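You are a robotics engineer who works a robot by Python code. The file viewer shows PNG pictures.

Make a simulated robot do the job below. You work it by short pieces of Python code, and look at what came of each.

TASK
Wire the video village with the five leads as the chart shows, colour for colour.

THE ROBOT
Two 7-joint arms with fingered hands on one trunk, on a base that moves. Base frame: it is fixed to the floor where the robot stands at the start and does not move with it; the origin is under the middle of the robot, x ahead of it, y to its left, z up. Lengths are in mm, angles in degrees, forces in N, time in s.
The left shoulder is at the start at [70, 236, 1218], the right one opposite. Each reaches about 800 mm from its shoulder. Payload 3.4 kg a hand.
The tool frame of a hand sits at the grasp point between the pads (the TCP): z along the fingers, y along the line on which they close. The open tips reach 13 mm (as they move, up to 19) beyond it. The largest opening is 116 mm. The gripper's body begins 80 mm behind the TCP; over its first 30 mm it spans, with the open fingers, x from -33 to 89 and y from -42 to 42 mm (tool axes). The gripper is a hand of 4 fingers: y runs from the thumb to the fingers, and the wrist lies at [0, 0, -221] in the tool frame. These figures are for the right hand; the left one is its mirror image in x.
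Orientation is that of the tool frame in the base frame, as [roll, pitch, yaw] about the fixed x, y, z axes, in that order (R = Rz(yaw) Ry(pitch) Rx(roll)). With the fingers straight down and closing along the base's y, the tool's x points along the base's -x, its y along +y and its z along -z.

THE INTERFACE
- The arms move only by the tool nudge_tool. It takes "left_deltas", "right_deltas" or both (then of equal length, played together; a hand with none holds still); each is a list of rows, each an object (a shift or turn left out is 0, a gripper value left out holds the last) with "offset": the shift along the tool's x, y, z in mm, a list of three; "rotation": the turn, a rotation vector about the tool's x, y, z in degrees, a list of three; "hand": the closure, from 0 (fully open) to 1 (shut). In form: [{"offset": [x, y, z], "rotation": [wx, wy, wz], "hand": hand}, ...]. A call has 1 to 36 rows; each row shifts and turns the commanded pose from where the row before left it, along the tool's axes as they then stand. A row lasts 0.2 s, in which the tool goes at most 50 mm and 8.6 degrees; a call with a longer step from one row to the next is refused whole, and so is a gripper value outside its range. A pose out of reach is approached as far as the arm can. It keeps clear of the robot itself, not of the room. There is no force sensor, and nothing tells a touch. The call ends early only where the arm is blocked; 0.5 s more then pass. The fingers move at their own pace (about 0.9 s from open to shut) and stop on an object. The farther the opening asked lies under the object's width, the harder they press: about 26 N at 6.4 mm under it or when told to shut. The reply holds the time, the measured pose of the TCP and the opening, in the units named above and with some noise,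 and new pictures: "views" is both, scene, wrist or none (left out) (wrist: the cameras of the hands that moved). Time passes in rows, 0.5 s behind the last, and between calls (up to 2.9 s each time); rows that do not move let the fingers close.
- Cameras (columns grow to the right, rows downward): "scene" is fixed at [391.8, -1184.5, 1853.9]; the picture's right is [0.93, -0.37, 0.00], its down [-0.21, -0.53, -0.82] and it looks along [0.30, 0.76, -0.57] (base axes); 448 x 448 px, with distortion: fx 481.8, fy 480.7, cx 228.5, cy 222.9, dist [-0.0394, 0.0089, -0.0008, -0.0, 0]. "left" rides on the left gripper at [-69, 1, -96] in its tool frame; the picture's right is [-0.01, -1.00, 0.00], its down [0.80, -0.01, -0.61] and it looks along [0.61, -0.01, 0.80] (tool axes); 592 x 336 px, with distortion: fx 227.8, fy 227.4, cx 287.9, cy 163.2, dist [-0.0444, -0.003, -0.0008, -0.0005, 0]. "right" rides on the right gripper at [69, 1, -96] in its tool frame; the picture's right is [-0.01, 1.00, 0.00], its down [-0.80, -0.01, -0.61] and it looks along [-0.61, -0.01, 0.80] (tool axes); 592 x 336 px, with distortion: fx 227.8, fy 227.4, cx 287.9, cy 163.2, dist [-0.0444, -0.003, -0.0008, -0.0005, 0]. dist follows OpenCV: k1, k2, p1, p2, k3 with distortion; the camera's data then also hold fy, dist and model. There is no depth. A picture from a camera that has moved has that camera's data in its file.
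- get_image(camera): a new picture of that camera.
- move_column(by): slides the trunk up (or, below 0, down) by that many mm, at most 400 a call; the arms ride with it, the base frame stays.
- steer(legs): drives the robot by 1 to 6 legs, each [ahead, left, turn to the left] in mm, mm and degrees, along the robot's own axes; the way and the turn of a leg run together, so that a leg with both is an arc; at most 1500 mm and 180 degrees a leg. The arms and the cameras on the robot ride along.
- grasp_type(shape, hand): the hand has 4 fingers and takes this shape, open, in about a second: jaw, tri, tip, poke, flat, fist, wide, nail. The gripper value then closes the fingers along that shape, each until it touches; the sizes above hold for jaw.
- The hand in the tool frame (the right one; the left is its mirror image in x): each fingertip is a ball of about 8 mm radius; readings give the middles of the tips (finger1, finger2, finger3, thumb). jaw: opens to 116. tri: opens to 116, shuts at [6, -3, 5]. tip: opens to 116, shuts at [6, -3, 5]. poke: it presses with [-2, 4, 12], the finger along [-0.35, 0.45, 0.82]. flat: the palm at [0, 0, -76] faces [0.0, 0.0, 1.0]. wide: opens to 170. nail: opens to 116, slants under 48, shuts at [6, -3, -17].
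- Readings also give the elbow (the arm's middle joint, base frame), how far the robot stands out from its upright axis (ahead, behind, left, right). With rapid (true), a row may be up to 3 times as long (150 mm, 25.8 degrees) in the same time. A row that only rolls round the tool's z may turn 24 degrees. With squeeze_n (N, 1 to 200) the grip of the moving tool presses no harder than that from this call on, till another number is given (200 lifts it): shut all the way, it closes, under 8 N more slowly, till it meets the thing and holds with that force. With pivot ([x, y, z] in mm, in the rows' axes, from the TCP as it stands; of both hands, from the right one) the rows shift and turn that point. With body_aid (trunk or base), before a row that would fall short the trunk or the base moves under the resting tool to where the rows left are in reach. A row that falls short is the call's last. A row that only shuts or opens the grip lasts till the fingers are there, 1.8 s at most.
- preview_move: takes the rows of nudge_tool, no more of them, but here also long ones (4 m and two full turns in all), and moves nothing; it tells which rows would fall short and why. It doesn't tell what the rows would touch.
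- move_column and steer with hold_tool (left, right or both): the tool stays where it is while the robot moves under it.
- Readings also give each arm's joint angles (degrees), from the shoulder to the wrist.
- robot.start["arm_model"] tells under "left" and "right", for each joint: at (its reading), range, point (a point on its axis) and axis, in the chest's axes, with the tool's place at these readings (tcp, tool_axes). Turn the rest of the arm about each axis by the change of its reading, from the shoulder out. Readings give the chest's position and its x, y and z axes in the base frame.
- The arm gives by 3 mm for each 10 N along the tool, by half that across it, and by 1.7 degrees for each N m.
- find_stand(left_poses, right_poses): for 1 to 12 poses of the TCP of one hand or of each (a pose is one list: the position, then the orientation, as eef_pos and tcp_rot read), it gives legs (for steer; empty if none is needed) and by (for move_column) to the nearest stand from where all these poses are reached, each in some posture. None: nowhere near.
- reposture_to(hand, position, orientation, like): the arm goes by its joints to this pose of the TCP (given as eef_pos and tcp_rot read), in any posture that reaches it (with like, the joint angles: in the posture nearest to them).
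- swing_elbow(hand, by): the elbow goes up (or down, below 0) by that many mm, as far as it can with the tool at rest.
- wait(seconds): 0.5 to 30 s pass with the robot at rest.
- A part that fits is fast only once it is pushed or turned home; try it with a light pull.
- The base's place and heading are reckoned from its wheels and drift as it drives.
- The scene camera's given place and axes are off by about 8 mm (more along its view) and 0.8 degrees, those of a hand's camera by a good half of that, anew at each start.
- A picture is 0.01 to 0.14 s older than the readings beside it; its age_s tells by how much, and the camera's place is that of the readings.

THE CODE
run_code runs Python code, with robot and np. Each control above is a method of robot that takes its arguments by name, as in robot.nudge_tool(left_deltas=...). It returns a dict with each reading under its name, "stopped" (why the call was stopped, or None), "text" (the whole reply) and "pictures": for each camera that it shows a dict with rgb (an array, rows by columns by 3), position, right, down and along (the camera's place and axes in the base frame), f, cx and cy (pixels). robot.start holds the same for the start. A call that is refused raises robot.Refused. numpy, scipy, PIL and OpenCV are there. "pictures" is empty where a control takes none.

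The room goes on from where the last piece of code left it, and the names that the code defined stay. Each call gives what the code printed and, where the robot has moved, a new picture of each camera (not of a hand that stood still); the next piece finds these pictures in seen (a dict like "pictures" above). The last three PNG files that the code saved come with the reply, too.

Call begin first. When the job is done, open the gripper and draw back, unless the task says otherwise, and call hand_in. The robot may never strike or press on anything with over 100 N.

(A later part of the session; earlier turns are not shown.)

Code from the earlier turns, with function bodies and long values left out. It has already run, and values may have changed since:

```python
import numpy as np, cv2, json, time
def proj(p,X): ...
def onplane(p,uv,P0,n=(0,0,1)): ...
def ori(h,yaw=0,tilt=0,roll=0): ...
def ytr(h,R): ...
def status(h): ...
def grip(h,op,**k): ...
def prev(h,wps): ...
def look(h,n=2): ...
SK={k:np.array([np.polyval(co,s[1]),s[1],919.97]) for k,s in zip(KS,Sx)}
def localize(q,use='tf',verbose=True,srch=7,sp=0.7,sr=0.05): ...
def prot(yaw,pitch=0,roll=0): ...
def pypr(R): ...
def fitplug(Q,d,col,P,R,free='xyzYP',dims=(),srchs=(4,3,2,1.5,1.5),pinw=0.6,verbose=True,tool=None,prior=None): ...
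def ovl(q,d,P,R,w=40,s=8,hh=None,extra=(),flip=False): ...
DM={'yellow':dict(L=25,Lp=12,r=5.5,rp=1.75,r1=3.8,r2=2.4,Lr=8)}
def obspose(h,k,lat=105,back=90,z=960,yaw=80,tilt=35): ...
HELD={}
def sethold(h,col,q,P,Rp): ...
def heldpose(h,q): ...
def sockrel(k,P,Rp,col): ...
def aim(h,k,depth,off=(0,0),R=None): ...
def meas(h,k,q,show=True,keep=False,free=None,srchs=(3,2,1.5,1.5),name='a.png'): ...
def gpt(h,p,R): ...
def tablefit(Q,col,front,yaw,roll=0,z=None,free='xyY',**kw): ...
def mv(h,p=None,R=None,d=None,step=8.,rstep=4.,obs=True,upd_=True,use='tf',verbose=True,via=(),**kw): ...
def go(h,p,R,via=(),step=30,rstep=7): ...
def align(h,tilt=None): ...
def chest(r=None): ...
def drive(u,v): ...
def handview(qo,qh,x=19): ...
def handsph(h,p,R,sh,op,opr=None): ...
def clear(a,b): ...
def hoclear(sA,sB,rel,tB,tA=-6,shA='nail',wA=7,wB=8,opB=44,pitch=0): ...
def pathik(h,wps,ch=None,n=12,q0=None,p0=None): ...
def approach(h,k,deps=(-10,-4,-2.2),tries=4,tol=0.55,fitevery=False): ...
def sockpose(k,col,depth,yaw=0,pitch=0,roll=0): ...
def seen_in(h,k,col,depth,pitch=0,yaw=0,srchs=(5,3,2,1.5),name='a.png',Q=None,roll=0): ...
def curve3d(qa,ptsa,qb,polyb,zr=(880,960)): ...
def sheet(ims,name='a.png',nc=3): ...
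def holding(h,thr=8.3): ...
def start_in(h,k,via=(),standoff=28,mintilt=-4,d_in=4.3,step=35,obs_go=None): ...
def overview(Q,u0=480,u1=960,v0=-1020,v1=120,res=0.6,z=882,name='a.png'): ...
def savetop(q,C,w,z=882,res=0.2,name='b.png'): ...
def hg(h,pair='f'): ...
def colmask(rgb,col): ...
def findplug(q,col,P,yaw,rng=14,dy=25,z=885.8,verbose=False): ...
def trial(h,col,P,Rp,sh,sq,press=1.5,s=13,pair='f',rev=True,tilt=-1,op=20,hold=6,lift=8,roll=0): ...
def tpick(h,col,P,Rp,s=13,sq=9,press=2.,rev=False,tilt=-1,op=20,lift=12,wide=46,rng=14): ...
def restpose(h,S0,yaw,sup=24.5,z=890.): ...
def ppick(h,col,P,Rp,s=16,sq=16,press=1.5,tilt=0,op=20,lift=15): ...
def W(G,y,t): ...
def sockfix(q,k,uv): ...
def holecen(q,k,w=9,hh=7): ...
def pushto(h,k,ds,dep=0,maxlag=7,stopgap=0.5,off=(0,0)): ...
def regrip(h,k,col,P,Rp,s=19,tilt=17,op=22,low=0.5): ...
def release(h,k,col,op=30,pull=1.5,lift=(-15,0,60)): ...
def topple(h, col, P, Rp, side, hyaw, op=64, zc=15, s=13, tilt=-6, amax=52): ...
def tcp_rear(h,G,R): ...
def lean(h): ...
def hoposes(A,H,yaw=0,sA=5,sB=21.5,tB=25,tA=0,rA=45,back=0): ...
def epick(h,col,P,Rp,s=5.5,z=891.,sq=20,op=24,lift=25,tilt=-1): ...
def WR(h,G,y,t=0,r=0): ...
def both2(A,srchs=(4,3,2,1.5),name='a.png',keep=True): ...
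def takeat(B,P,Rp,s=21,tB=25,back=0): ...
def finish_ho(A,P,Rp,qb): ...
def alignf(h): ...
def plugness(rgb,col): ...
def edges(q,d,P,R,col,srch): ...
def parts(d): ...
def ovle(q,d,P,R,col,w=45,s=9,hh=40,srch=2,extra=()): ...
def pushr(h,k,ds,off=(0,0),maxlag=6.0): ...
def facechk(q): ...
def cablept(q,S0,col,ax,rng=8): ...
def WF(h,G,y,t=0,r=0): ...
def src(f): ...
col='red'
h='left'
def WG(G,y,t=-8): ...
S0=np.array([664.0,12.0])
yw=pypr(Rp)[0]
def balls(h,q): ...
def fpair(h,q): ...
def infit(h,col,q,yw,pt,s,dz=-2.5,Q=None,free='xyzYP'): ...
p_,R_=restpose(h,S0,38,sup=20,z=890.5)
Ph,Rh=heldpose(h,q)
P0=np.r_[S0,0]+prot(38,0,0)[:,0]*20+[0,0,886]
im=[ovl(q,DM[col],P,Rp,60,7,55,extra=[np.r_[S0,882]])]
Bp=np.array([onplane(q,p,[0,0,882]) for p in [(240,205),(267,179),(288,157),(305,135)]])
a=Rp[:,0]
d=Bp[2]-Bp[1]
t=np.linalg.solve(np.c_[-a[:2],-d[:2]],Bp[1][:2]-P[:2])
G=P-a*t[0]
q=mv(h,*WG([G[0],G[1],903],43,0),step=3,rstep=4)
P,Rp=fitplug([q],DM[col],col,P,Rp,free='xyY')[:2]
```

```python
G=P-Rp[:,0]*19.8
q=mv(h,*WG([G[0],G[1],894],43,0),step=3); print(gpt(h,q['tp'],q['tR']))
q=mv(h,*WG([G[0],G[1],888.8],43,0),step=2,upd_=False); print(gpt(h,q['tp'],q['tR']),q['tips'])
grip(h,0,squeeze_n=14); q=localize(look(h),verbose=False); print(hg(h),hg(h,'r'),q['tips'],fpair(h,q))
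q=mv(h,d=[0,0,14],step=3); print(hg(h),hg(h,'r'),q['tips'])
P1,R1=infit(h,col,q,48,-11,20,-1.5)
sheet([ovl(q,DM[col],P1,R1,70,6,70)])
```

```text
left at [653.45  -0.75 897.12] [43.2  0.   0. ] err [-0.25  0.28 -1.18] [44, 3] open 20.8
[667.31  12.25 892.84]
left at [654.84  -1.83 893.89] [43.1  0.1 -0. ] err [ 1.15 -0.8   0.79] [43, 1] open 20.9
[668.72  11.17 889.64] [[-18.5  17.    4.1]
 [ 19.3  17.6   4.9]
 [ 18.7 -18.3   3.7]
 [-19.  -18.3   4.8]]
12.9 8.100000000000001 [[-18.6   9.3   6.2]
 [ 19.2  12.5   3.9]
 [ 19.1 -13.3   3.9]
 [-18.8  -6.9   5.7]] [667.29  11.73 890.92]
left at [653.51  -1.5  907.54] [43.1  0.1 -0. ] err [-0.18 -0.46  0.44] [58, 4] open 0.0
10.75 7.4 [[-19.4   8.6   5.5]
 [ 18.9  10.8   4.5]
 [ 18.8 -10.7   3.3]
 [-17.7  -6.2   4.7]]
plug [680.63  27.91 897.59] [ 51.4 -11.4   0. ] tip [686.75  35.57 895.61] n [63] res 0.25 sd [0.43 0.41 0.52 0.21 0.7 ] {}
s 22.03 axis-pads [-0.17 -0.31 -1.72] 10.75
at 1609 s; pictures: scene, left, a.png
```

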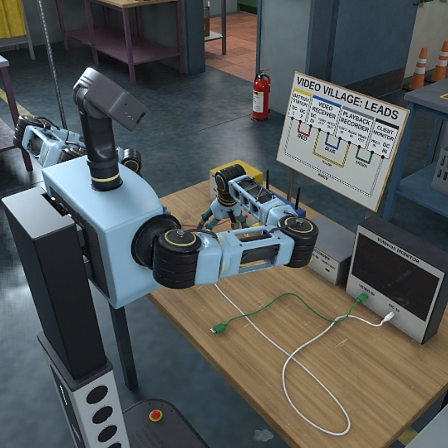

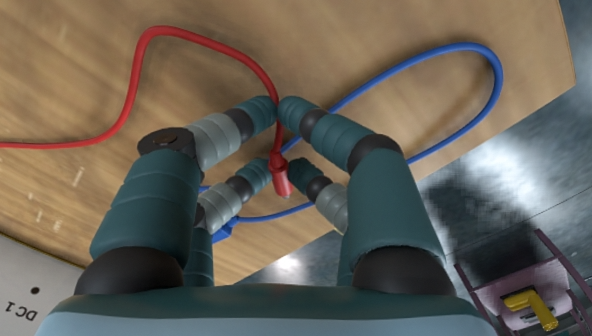

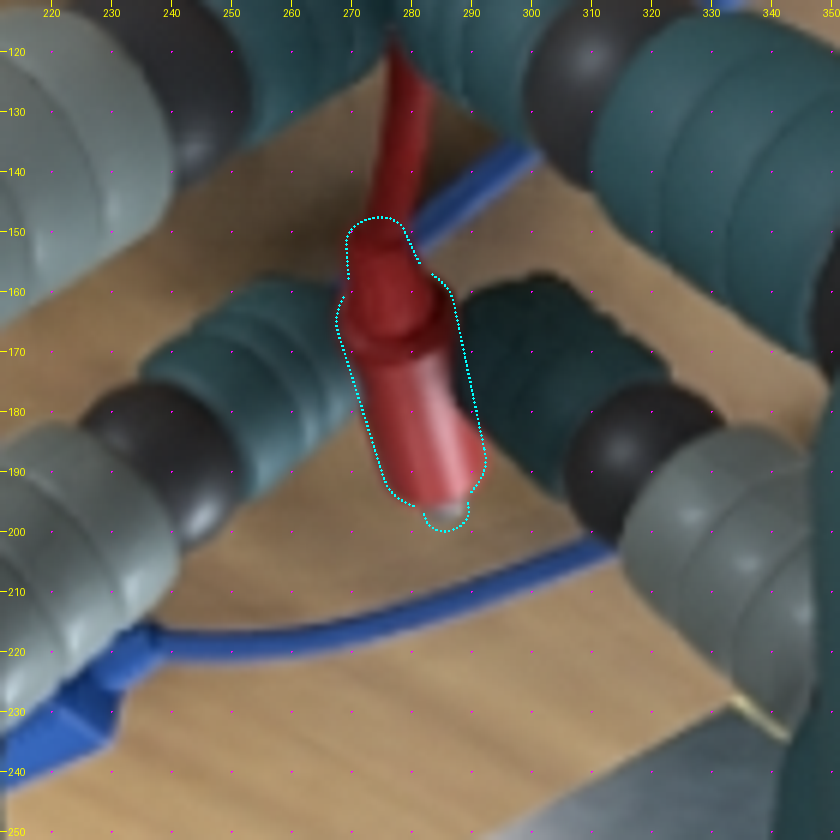

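```python
for Gx,y,t in [([668,-40,908],25,0),([710,-85,912],0,5),([790,-110,918],-9,10),([860,-129,924],-9,11)]:
    q=mv(h,*WG(Gx,y,t),step=7,rstep=4); print(hg(h),hg(h,'r'))
    if hg(h)<9.5: break
k='dc2'
go('right',*obspose('right',k,lat=130,z=965))
q=localize(look(h))
res=meas(h,k,q,keep=True)
```

```text
left at [651.41 -47.59 911.71] [25.  -0.2  0.1] err [ 0.63  0.44 -0.59] [82, 1] open 0.0
10.75 7.4
left at [689.68 -85.65 914.7 ] [-0.2  5.3  0.3] err [-1.02 -0.65  0.07] [78, 0] open 0.0
10.75 7.4
left at [ 770.75 -105.7   916.98] [-8.8  9.9 -0. ] err [-0.03  1.26 -1.95] [66, 3] open 0.0
10.75 7.4
left at [ 841.46 -126.33  926.98] [-8.9 11.3 -0.2] err [ 0.69 -0.38  2.38] [58, 12] open 0.0
10.75 7.4
right p [ 844.8 -259.2  962.3] ytr [78.9 34.9 -0.1] open 115.3 q [70.2, 7.6, -83.3, 73.3, 80.1, -54.4, -108.0] elb [ 666. -643. 1165.] chest [ 338. -398. 1255.] t 1620.4
loc left [-0.24 -0.29  0.4   0.    0.    0.02] [59, 12] 0.08 tcp [ 841.49 -126.59  926.81] [-8.88 11.42 -0.24]
 tip(depth,left,up) rigid [-47.61  -0.49   4.84] [ 0.3 -0.3 -1.8]  fit [-49.73  -1.11   5.62] [-1.8 -2.1 -1.8] obs [75, 9]
at 1620 s; pictures: scene, right, left, a.png
```

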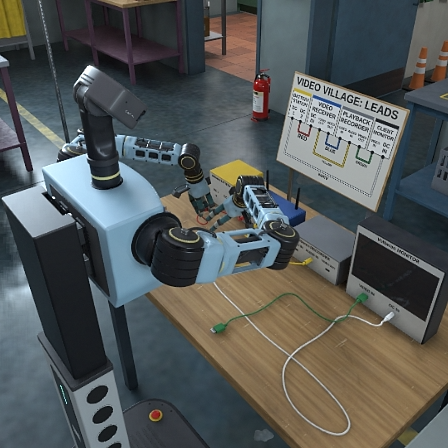

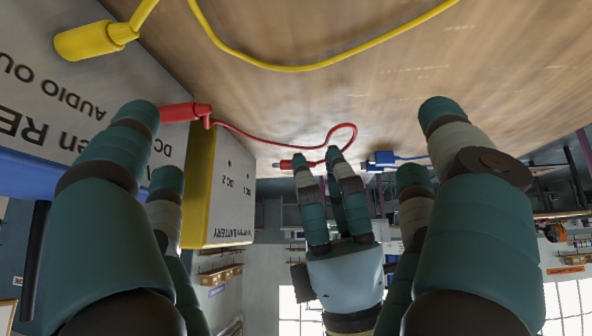

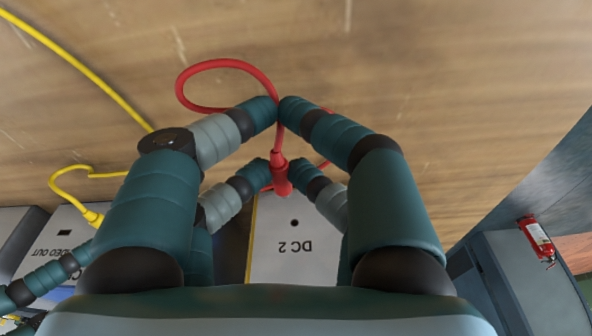

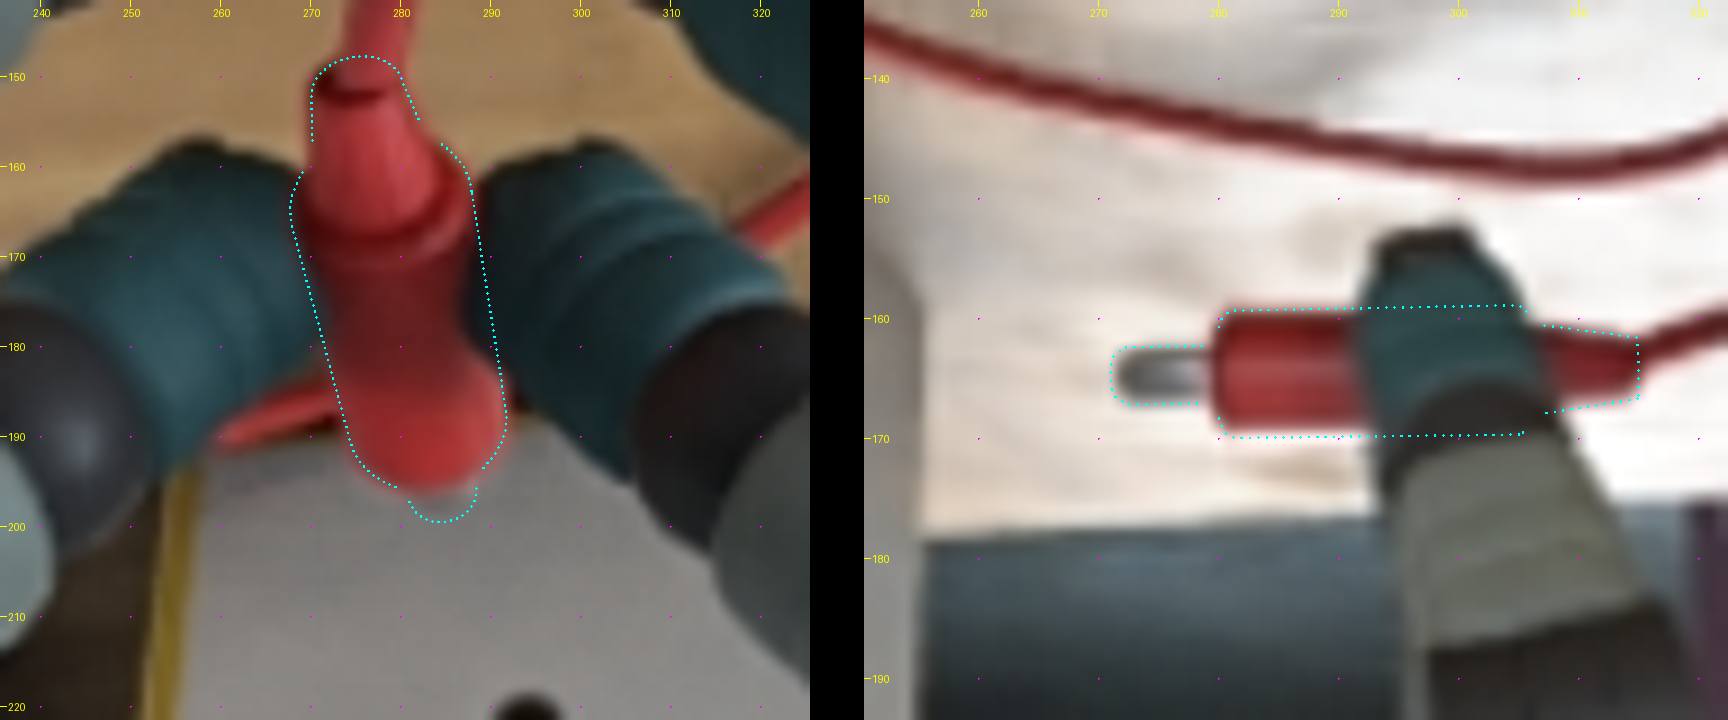

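```python
R_=align(h); print(type(R_), ytr(h,R_) if R_ is not None and np.shape(R_)==(3,3) else R_)
q=mv(h,aim(h,k,-22,R=R_),R_,step=5,rstep=2)
res=meas(h,k,q,keep=True)
print(holecen(q,k), proj(q,SK[k]))
```

```text
<class 'numpy.ndarray'> [-7.12 13.52  0.01]
left at [ 869.58 -127.01  919.3 ] [-7.3 13.1 -0. ] err [ 0.46  0.49 -0.08] [31, 9] open 0.0
 tip(depth,left,up) rigid [-21.56   0.34  -0.42] [-0.2 -0.4 -1.8]  fit [-21.33   0.19  -0.42] [-0.3  0.2 -1.8] obs [58, 9]
[287.45 212.16] [287.54 212.06]
at 1622 s; pictures: scene, left, a.png
```

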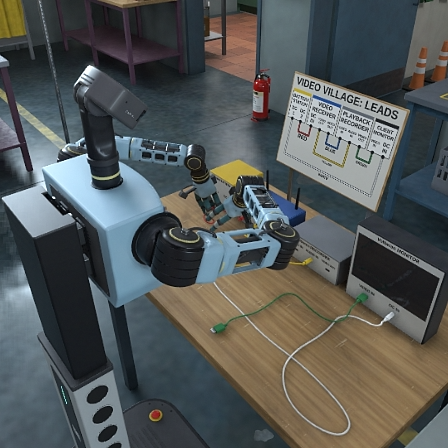

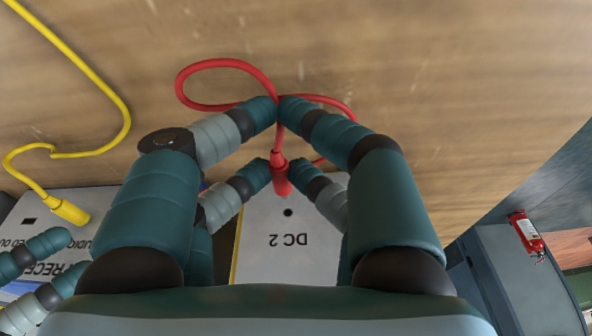

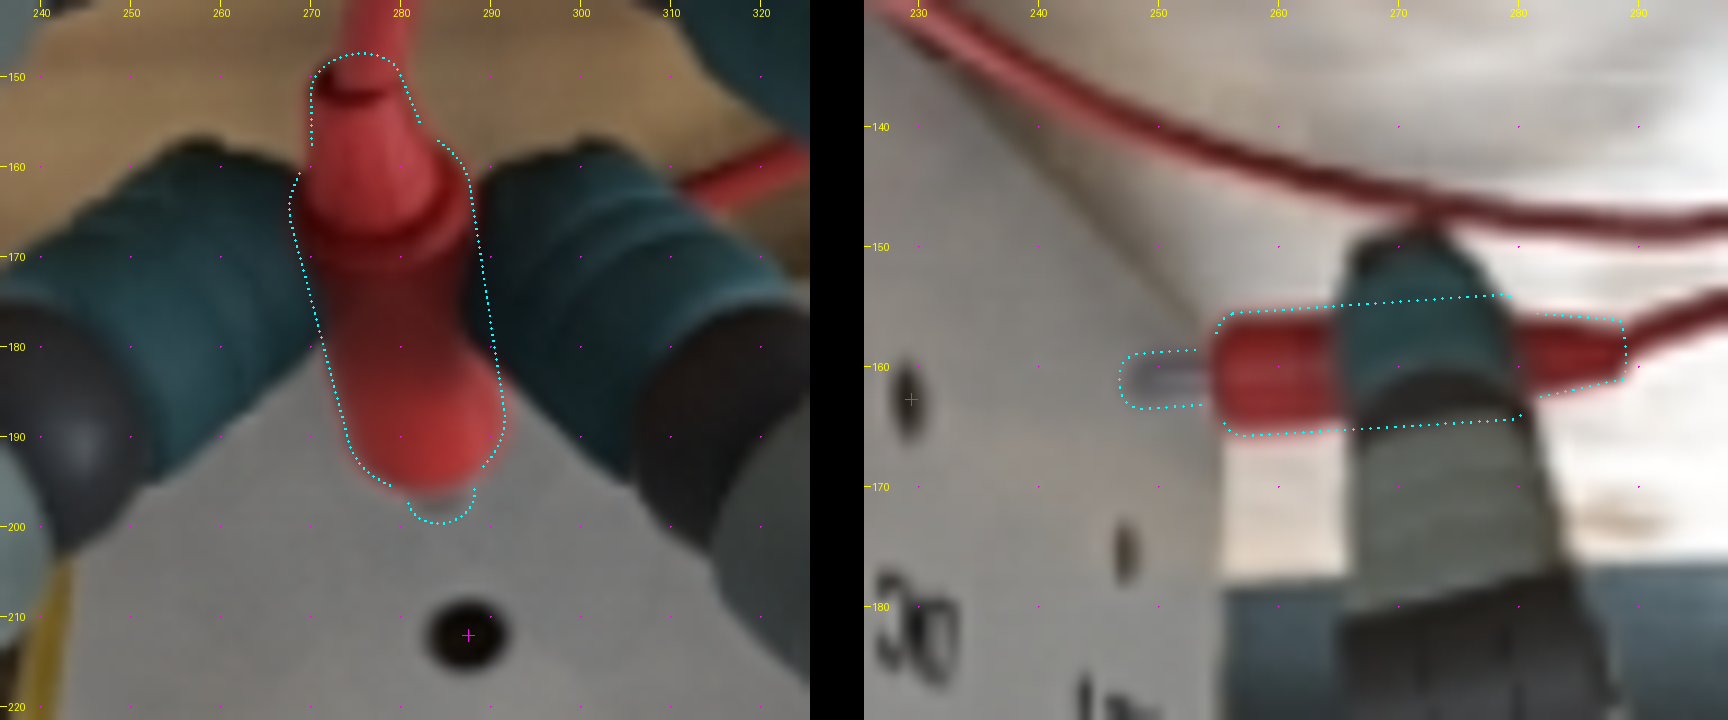

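```python
r_=approach(h,k,deps=(-8,-2.2))
q=localize(look(h),verbose=False)
res=meas(h,k,q,keep=False)
```

```text
tip [-8.64 -0.48 -0.29] open 0.0
  tip [-2.39 -1.    0.28] open 0.0
  tip [-1.6   0.14  0.28]
 tip(depth,left,up) rigid [-1.56  0.14  0.29] [-0.3  0.2 -1.8]  fit [-1.71  0.13  0.59] [-0.4  0.8 -1.8] obs [68, 9]
at 1625 s; pictures: scene, left, a.png
```

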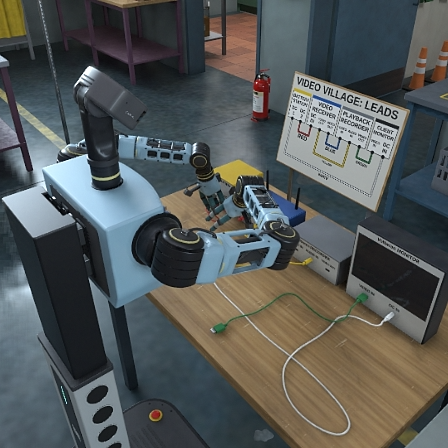

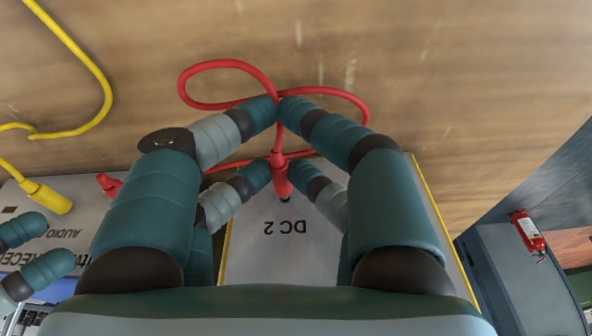

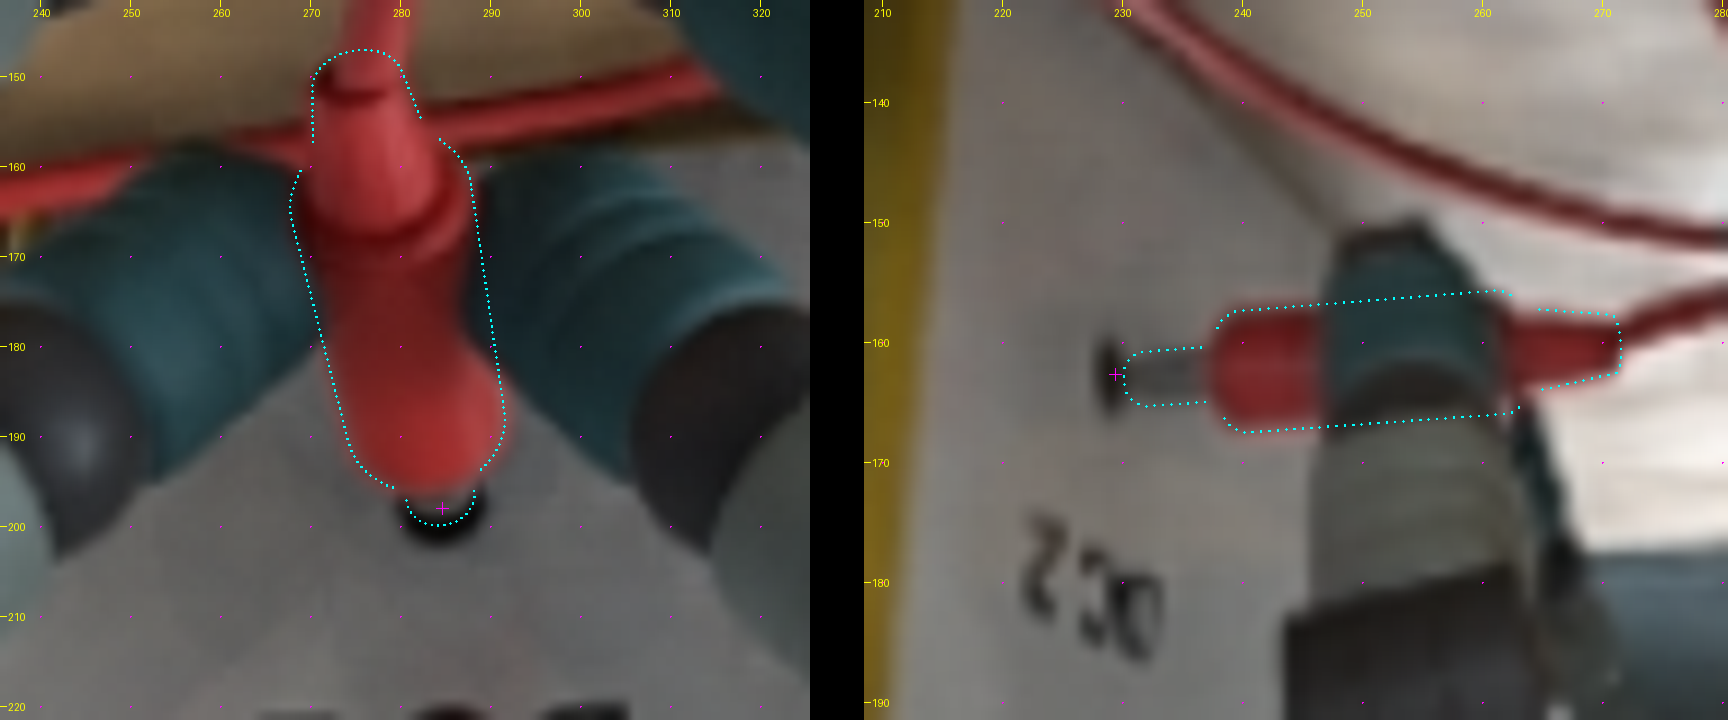

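```python
q=mv(h,aim(h,k,3,(0,-0.2)),step=1.5,upd_=False); print(sockrel(k,*heldpose(h,q),col)[0])
P,Rp,Q=pushto(h,k,[5.5,7.2,8.7],off=(0,-0.2))
```

```text
left at [ 893.26 -127.32  919.48] [-7.4 13.2 -0. ] err [-0.65  0.33  0.01] [21, 9] open 0.0
[ 2.35  0.29 -0.19]
left at [ 894.59 -127.38  919.49] [-7.3 13.1 -0. ] err [-1.81  0.32  0.02] [21, 9] open 0.0
 in socket: depth 3.34 gap 6.65 ypr [-0.6  0.6 -0. ] [[21, 9], [72, 8]]
  pads: s 19.57 axis rel. pads (y,z) [-0.04 -0.18]
left at [ 895.99 -127.85  920.3 ] [-7.3 13.1  0. ] err [-2.12 -0.12  0.82] [22, 9] open 0.0
 in socket: depth 4.55 gap 5.45 ypr [ 0.1 -0.9  0. ] [[22, 9], [69, 7]]
  pads: s 19.37 axis rel. pads (y,z) [-0.06 -0.09]
left at [ 896.47 -128.16  919.96] [-7.3 13.  -0. ] err [-3.13 -0.4   0.49] [20, 9] open 0.0
 in socket: depth 5.03 gap 4.97 ypr [ 0.8 -0.2  0. ] [[20, 9], [73, 5]]
  pads: s 19.37 axis rel. pads (y,z) [-0.1  -0.08]
[[-19.4, 8.6, 5.5], [18.9, 10.8, 4.5], [18.8, -10.7, 3.3], [-17.7, -6.2, 4.7]]
at 1628 s; pictures: scene, left, a.png
```

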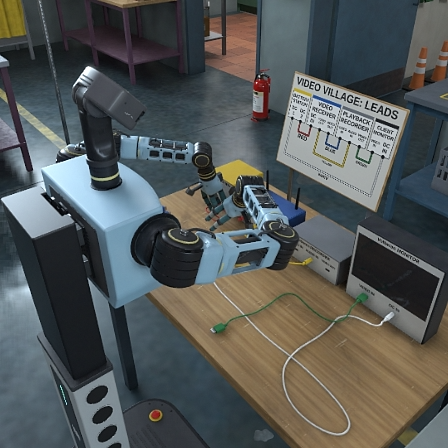

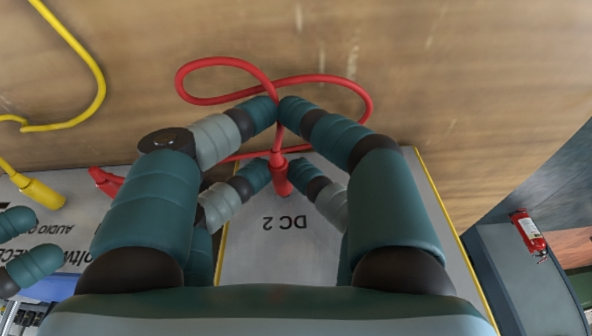

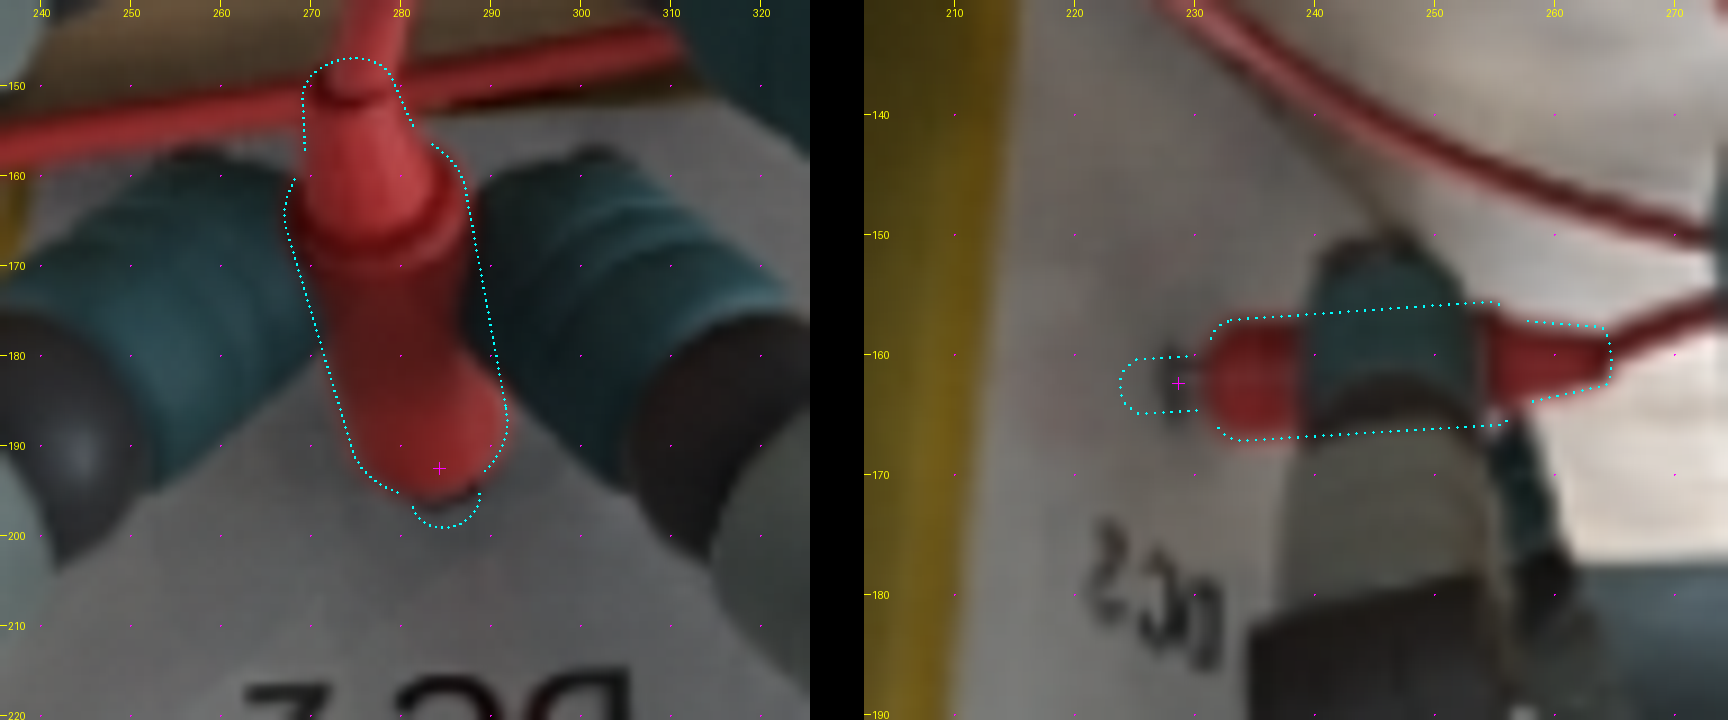

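```python
q=mv(h,aim(h,k,6.5,(0,-0.2)),step=1.5,upd_=False,verbose=False)
grip(h,0,squeeze_n=26); print(hg(h),hg(h,'r'))
P,Rp,Q=pushto(h,k,[8.5,10.5,12,13.5],off=(0,-0.2),maxlag=6.5)
print(facechk(Q[1])[:3])
```

```text
9.85 5.05
left at [ 896.73 -127.36  919.53] [-7.4 13.1  0. ] err [-2.68  0.39  0.05] [20, 9] open 0.0
 in socket: depth 5.3 gap 4.69 ypr [-1.   0.6  0. ] [[20, 9], [72, 4]]
  pads: s 19.41 axis rel. pads (y,z) [-0.09 -0.17]
left at [ 897.33 -127.43  918.75] [-7.4 13.1  0. ] err [-4.07  0.36 -0.72] [21, 9] open 0.0
 in socket: depth 5.79 gap 4.2 ypr [-0.8  2.3 -0. ] [[21, 9], [74, 8]]
  pads: s 19.32 axis rel. pads (y,z) [-0.1  -0.18]
left at [ 898.07 -127.84  918.86] [-7.3 13.1  0. ] err [-4.83 -0.02 -0.61] [18, 9] open 0.0
 in socket: depth 6.31 gap 3.69 ypr [0.1 1.8 0. ] [[18, 9], [83, 9]]
  pads: s 19.07 axis rel. pads (y,z) [-0.1  -0.29]
left at [ 900.41 -127.98  919.18] [-7.3 13.1  0. ] err [-3.99 -0.14 -0.29] [21, 9] open 0.0
 in socket: depth 8.93 gap 1.06 ypr [-0.1  1.2 -0. ] [[21, 9], [70, 5]]
  pads: s 19.34 axis rel. pads (y,z) [-0.19 -0.28]
[[-18.9, 4.8, 4.7], [19.4, 10.1, 4.2], [18.9, -9.6, 4.8], [-17.8, -4.1, 5.4]]
[[-305.74    0.02    0.06]
 [-230.15    0.2     0.09]
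 [-282.94   -0.03   -0.05]]
at 1632 s; pictures: scene, left, a.png
```

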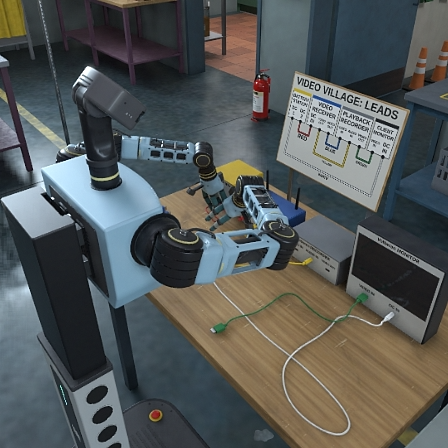

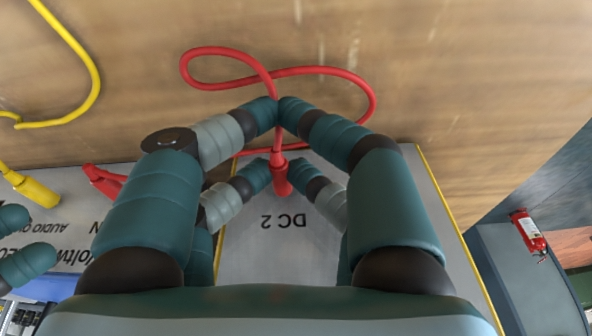

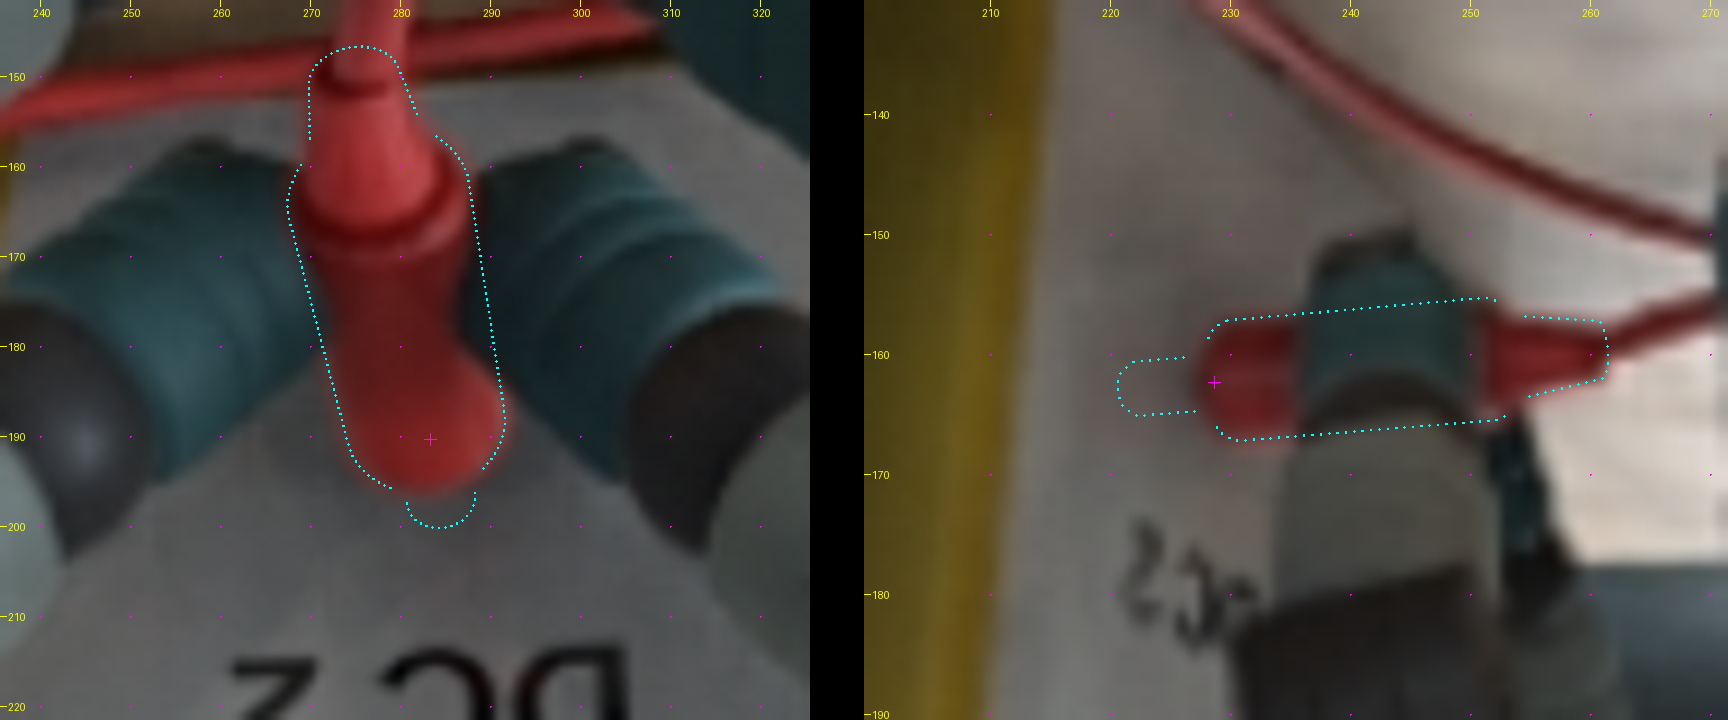

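```python
q,q2=pushr(h,k,[14.7,15.7,16.6],off=(0,-0.2),maxlag=6.3)
P,Rp,Q=seen_in(h,k,col,9.7,0,Q=[q,q2],srchs=(3,2,1.5))
print(facechk(q2)[:3])
```

```text
cmd 14.7 rigid tip [10.34 -0.07 -0.33] lag 4.36 [22, 9]
 cmd 15.7 rigid tip [11.05 -0.12 -0.27] lag 4.65 [21, 9]
 cmd 16.6 rigid tip [11.24 -0.14 -0.33] lag 5.36 [21, 9]
 in socket: depth 10.32 gap -0.32 ypr [-0.2  0.3  0. ] [[21, 9], [68, 7]]
  pads: s 19.0 axis rel. pads (y,z) [-0.18 -0.39]
[[-305.74    0.08    0.1 ]
 [-230.15    0.26    0.15]
 [-294.94   -0.14   -0.11]]
at 1634 s; pictures: scene, a.png
```

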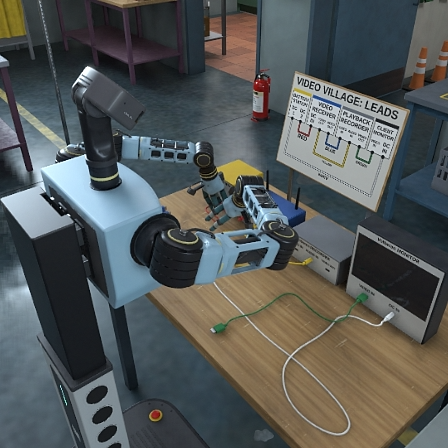

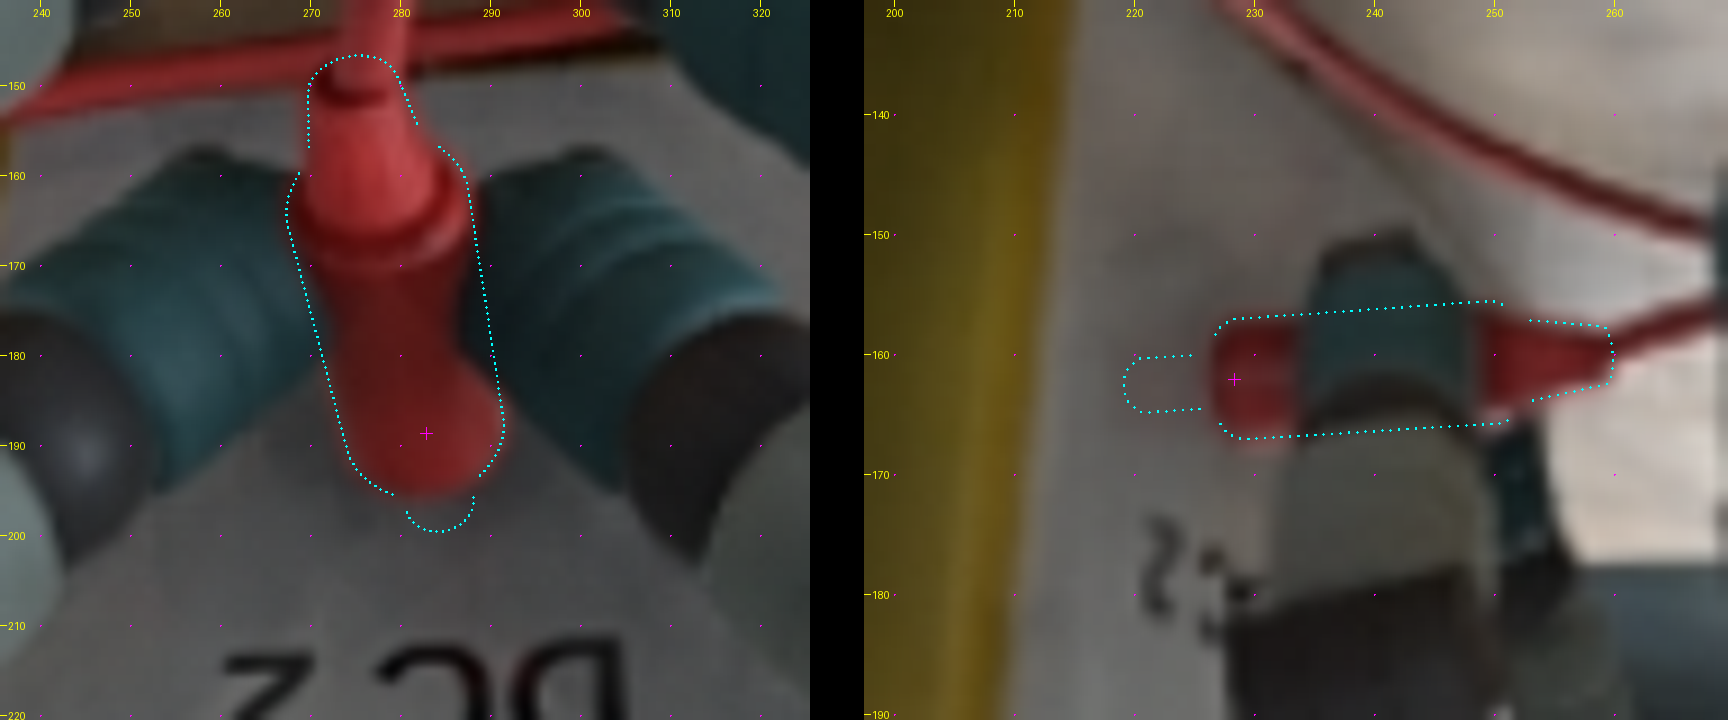

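```python
q,q2=pushr(h,k,[12,10.3,8.3,10.4,13.5,10.7],off=(0,-0.2),maxlag=6.3)
grip(h,34)
mv(h,d=[-20,0,50],verbose=False)
P,Rp,Q=seen_in(h,k,col,9.8)
HELD.pop(h,None); status(h)
```

```text
cmd 12 rigid tip [10.88 -0.26 -0.24] lag 1.12 [21, 9]
 cmd 10.3 rigid tip [10.64 -0.12 -0.13] lag -0.34 [20, 9]
 cmd 8.3 rigid tip [10.42 -0.09 -0.32] lag -2.12 [18, 9]
 cmd 10.4 rigid tip [10.4   0.13 -0.45] lag -0.0 [21, 9]
 cmd 13.5 rigid tip [10.67  0.19 -0.37] lag 2.83 [21, 9]
 cmd 10.7 rigid tip [10.54  0.18 -0.31] lag 0.16 [24, 9]
 in socket: depth 9.97 gap 0.03 ypr [-0.9 -0.2  0. ] [[43, 4], [67, 9]]
  pads: s 40.13 axis rel. pads (y,z) [-1.1  47.07]
left p [ 880.4 -127.5  968.9] ytr [-7.3 13.2 -0.1] open 35.5 q [72.7, 56.9, -79.6, 96.4, 72.8, -75.7, -56.8] elb [ 579.   51. 1206.] chest [ 338. -397. 1253.] t 1641.6
at 1642 s; pictures: scene, left, a.png
```

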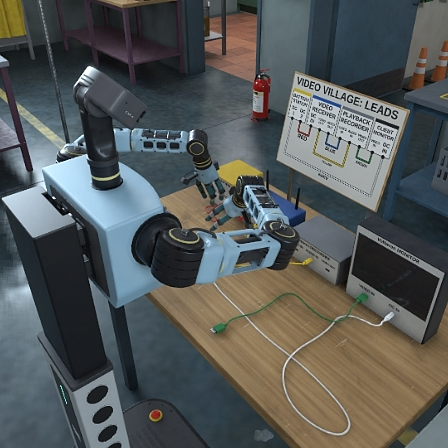

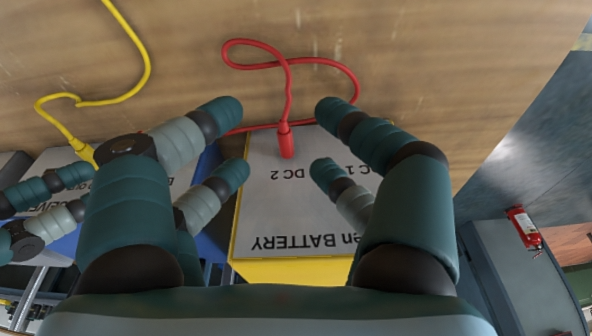

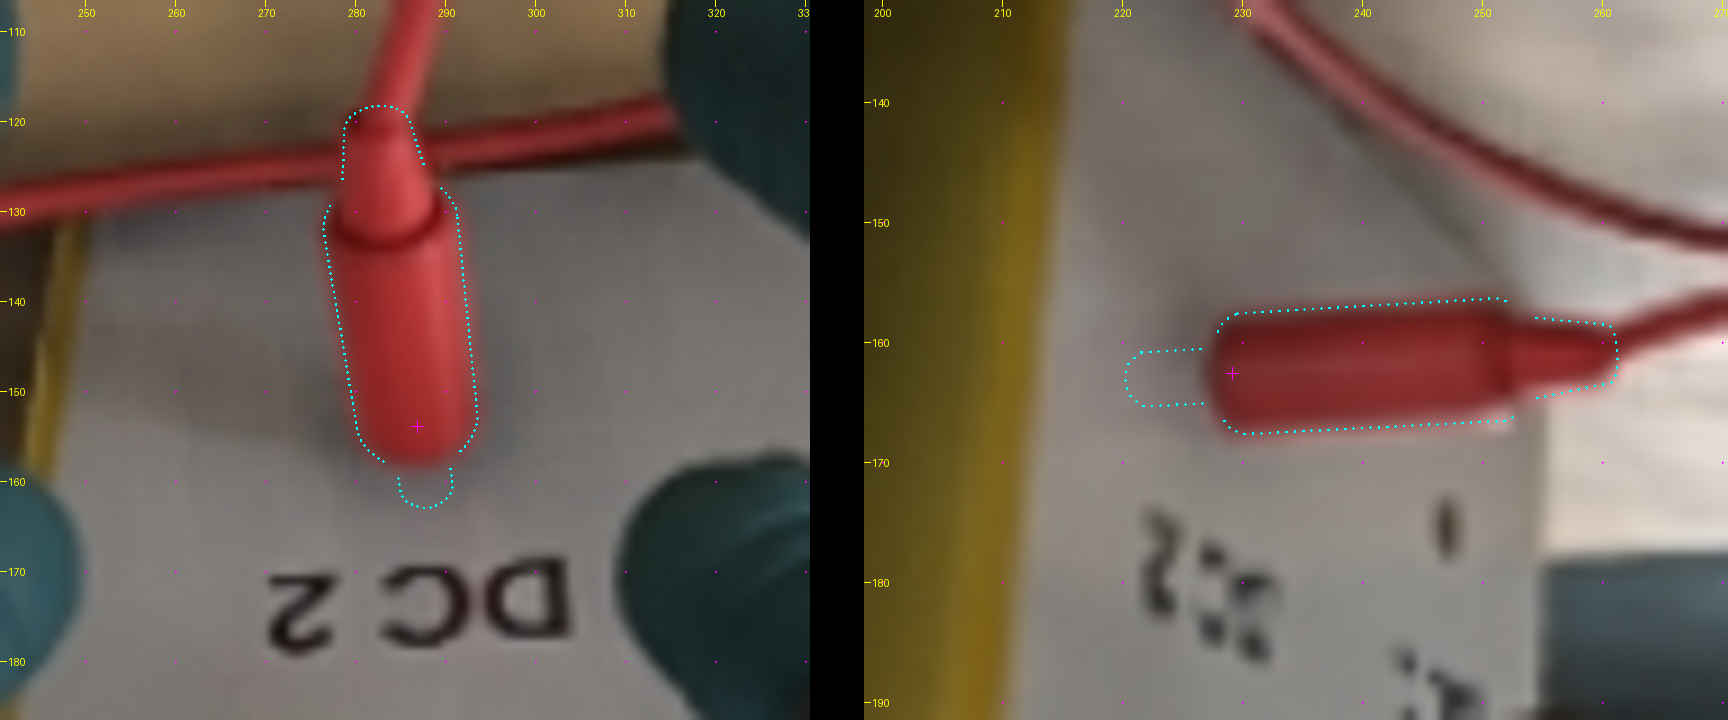

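```python
go('right',[720,-560,1050],ori('right',0,-10),via=[([800,-330,1020],ori('right',60,20))])
go('left',[740,-170,1050],ori('left',0,-10),via=[([830,-130,1010],ori('left',-5,8))])
grip('left',116)
drive(220,-670)
go('left',[600,-540,990],ori('left',0,-15))
ql=localize(look('left'));qr=localize(look('right'))
overview([ql,qr],v0=-1020,v1=-280,res=0.45)
```

```text
right p [ 718.2 -561.8 1049.6] ytr [ -0.  -10.1   0.1] open 115.3 q [85.8, 48.8, -81.9, 115.0, 98.7, -99.5, -23.2] elb [ 606. -819. 1239.] chest [ 338. -399. 1251.] t 1645.0
left p [ 740.4 -169.6 1052.7] ytr [-0.3 -9.8 -0.2] open 35.5 q [81.1, 59.0, -75.9, 112.4, 96.2, -103.3, -35.6] elb [ 576.   59. 1232.] chest [ 337. -399. 1251.] t 1647.5
 reg left [-0.35  2.48  0.81 -0.04 -0.03  0.16] [98, 0] 0.07
 reg right [ 1.76  2.33 -0.25 -0.03 -0.    0.22] [104, 0] 0.06
 reg left [-0.39  0.12  0.84 -0.04 -0.03 -0.03] [100, 0] 0.08
 reg right [ 0.35  0.08 -0.19 -0.04 -0.    0.02] [103, 0] 0.07
chest [ 223.  -673.8 1249.2] yaw 0.1
left p [ 600.5 -538.6  991.2] ytr [  0.2 -15.    0. ] open 115.3 q [74.7, 42.3, -80.4, 109.0, 92.9, -98.9, -23.0] elb [ 506. -269. 1195.] chest [ 223. -674. 1249.] t 1653.1
loc left [-0.68 -1.42 -0.85 -0.02  0.08 -0.03] [124, 0] 0.06 tcp [ 599.65 -540.04  990.55] [  0.22 -15.1   -0.04]
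loc right [ 0.32 -0.07 -0.24 -0.02 -0.    0.02] [104, 0] 0.06 tcp [ 603.76 -832.78 1048.43] [  0.55 -10.06   0.1 ]
at 1653 s; pictures: scene, right, left, a.png
```

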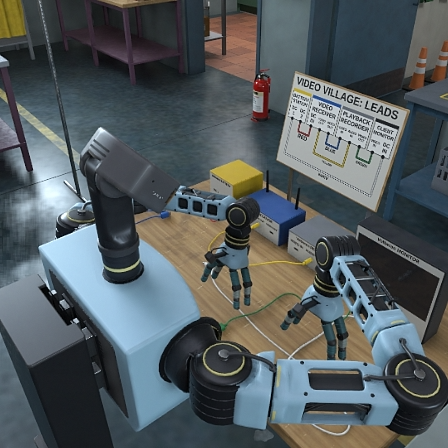

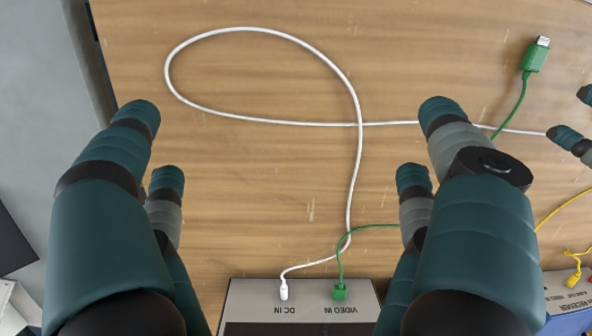

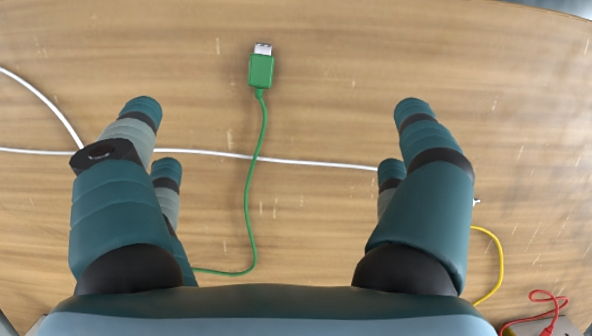

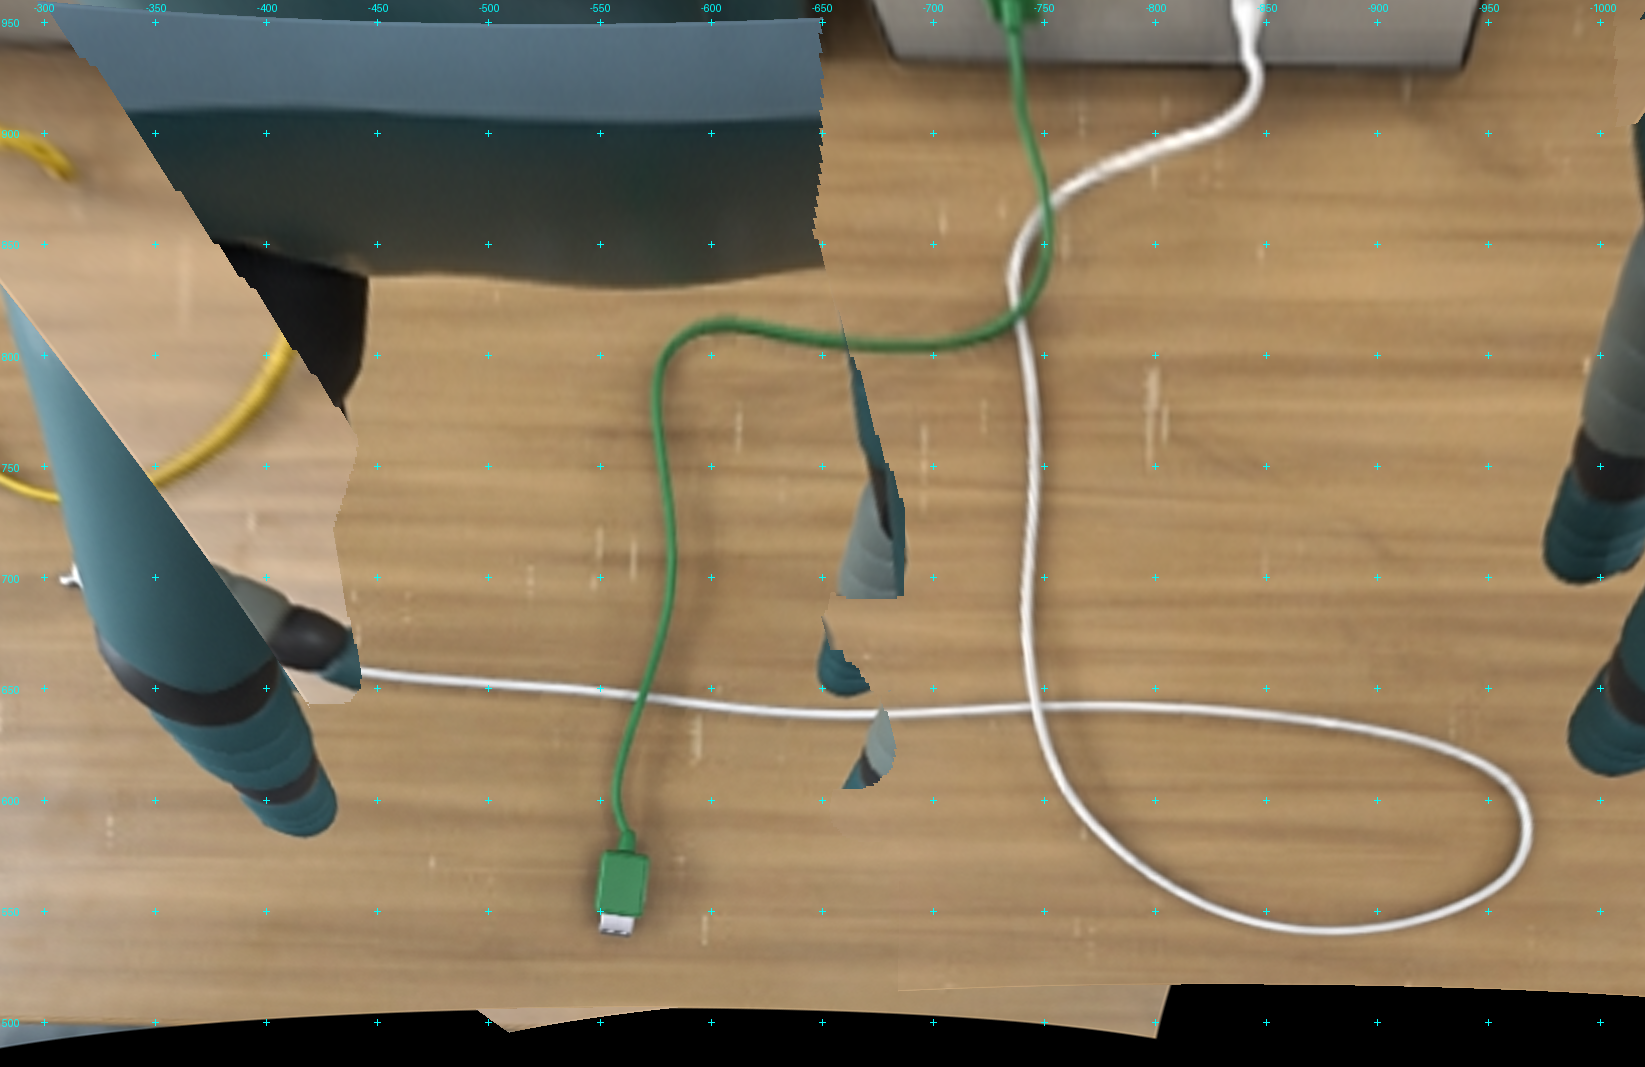

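```python
h='left'; col='green'; k='recvo'
print(DM[col])
P,Rp=tablefit([ql],col,[549,-559],174,roll=0,z=885.95)
G=P-Rp[:,0]*19
wps=[WG([590,-550,975],60,-5),WG([575,-555,955],120,0),WG([G[0],G[1],935],pypr(Rp)[0],0),WG([G[0],G[1],889],pypr(Rp)[0],0)]
r=prev(h,wps)
sheet([ovl(ql,DM[col],P,Rp,40,10,40)])
```

```text
{'L': 27.8, 'Lp': 9.2, 'w': 10.1, 't': 5.95, 'c': 2.6, 'wp': 7, 'tp': 2.25, 'r1': 4.1, 'r2': 2.75, 'Lr': 9.6}
plug [ 548.94 -557.58  885.95] [172.1  -0.    0. ] tip [ 539.83 -556.32  885.95] n [137] res 0.24 sd [0.05 0.05 0.18] {}
every row is in reach
left fingertips at the last pose, as now bent (base frame): [[736.0, -297.0, 888.0], [699.0, -302.0, 888.0], [719.0, -434.0, 888.0], [756.0, -428.0, 888.0]]
at 1653 s; pictures: scene, a.png
```

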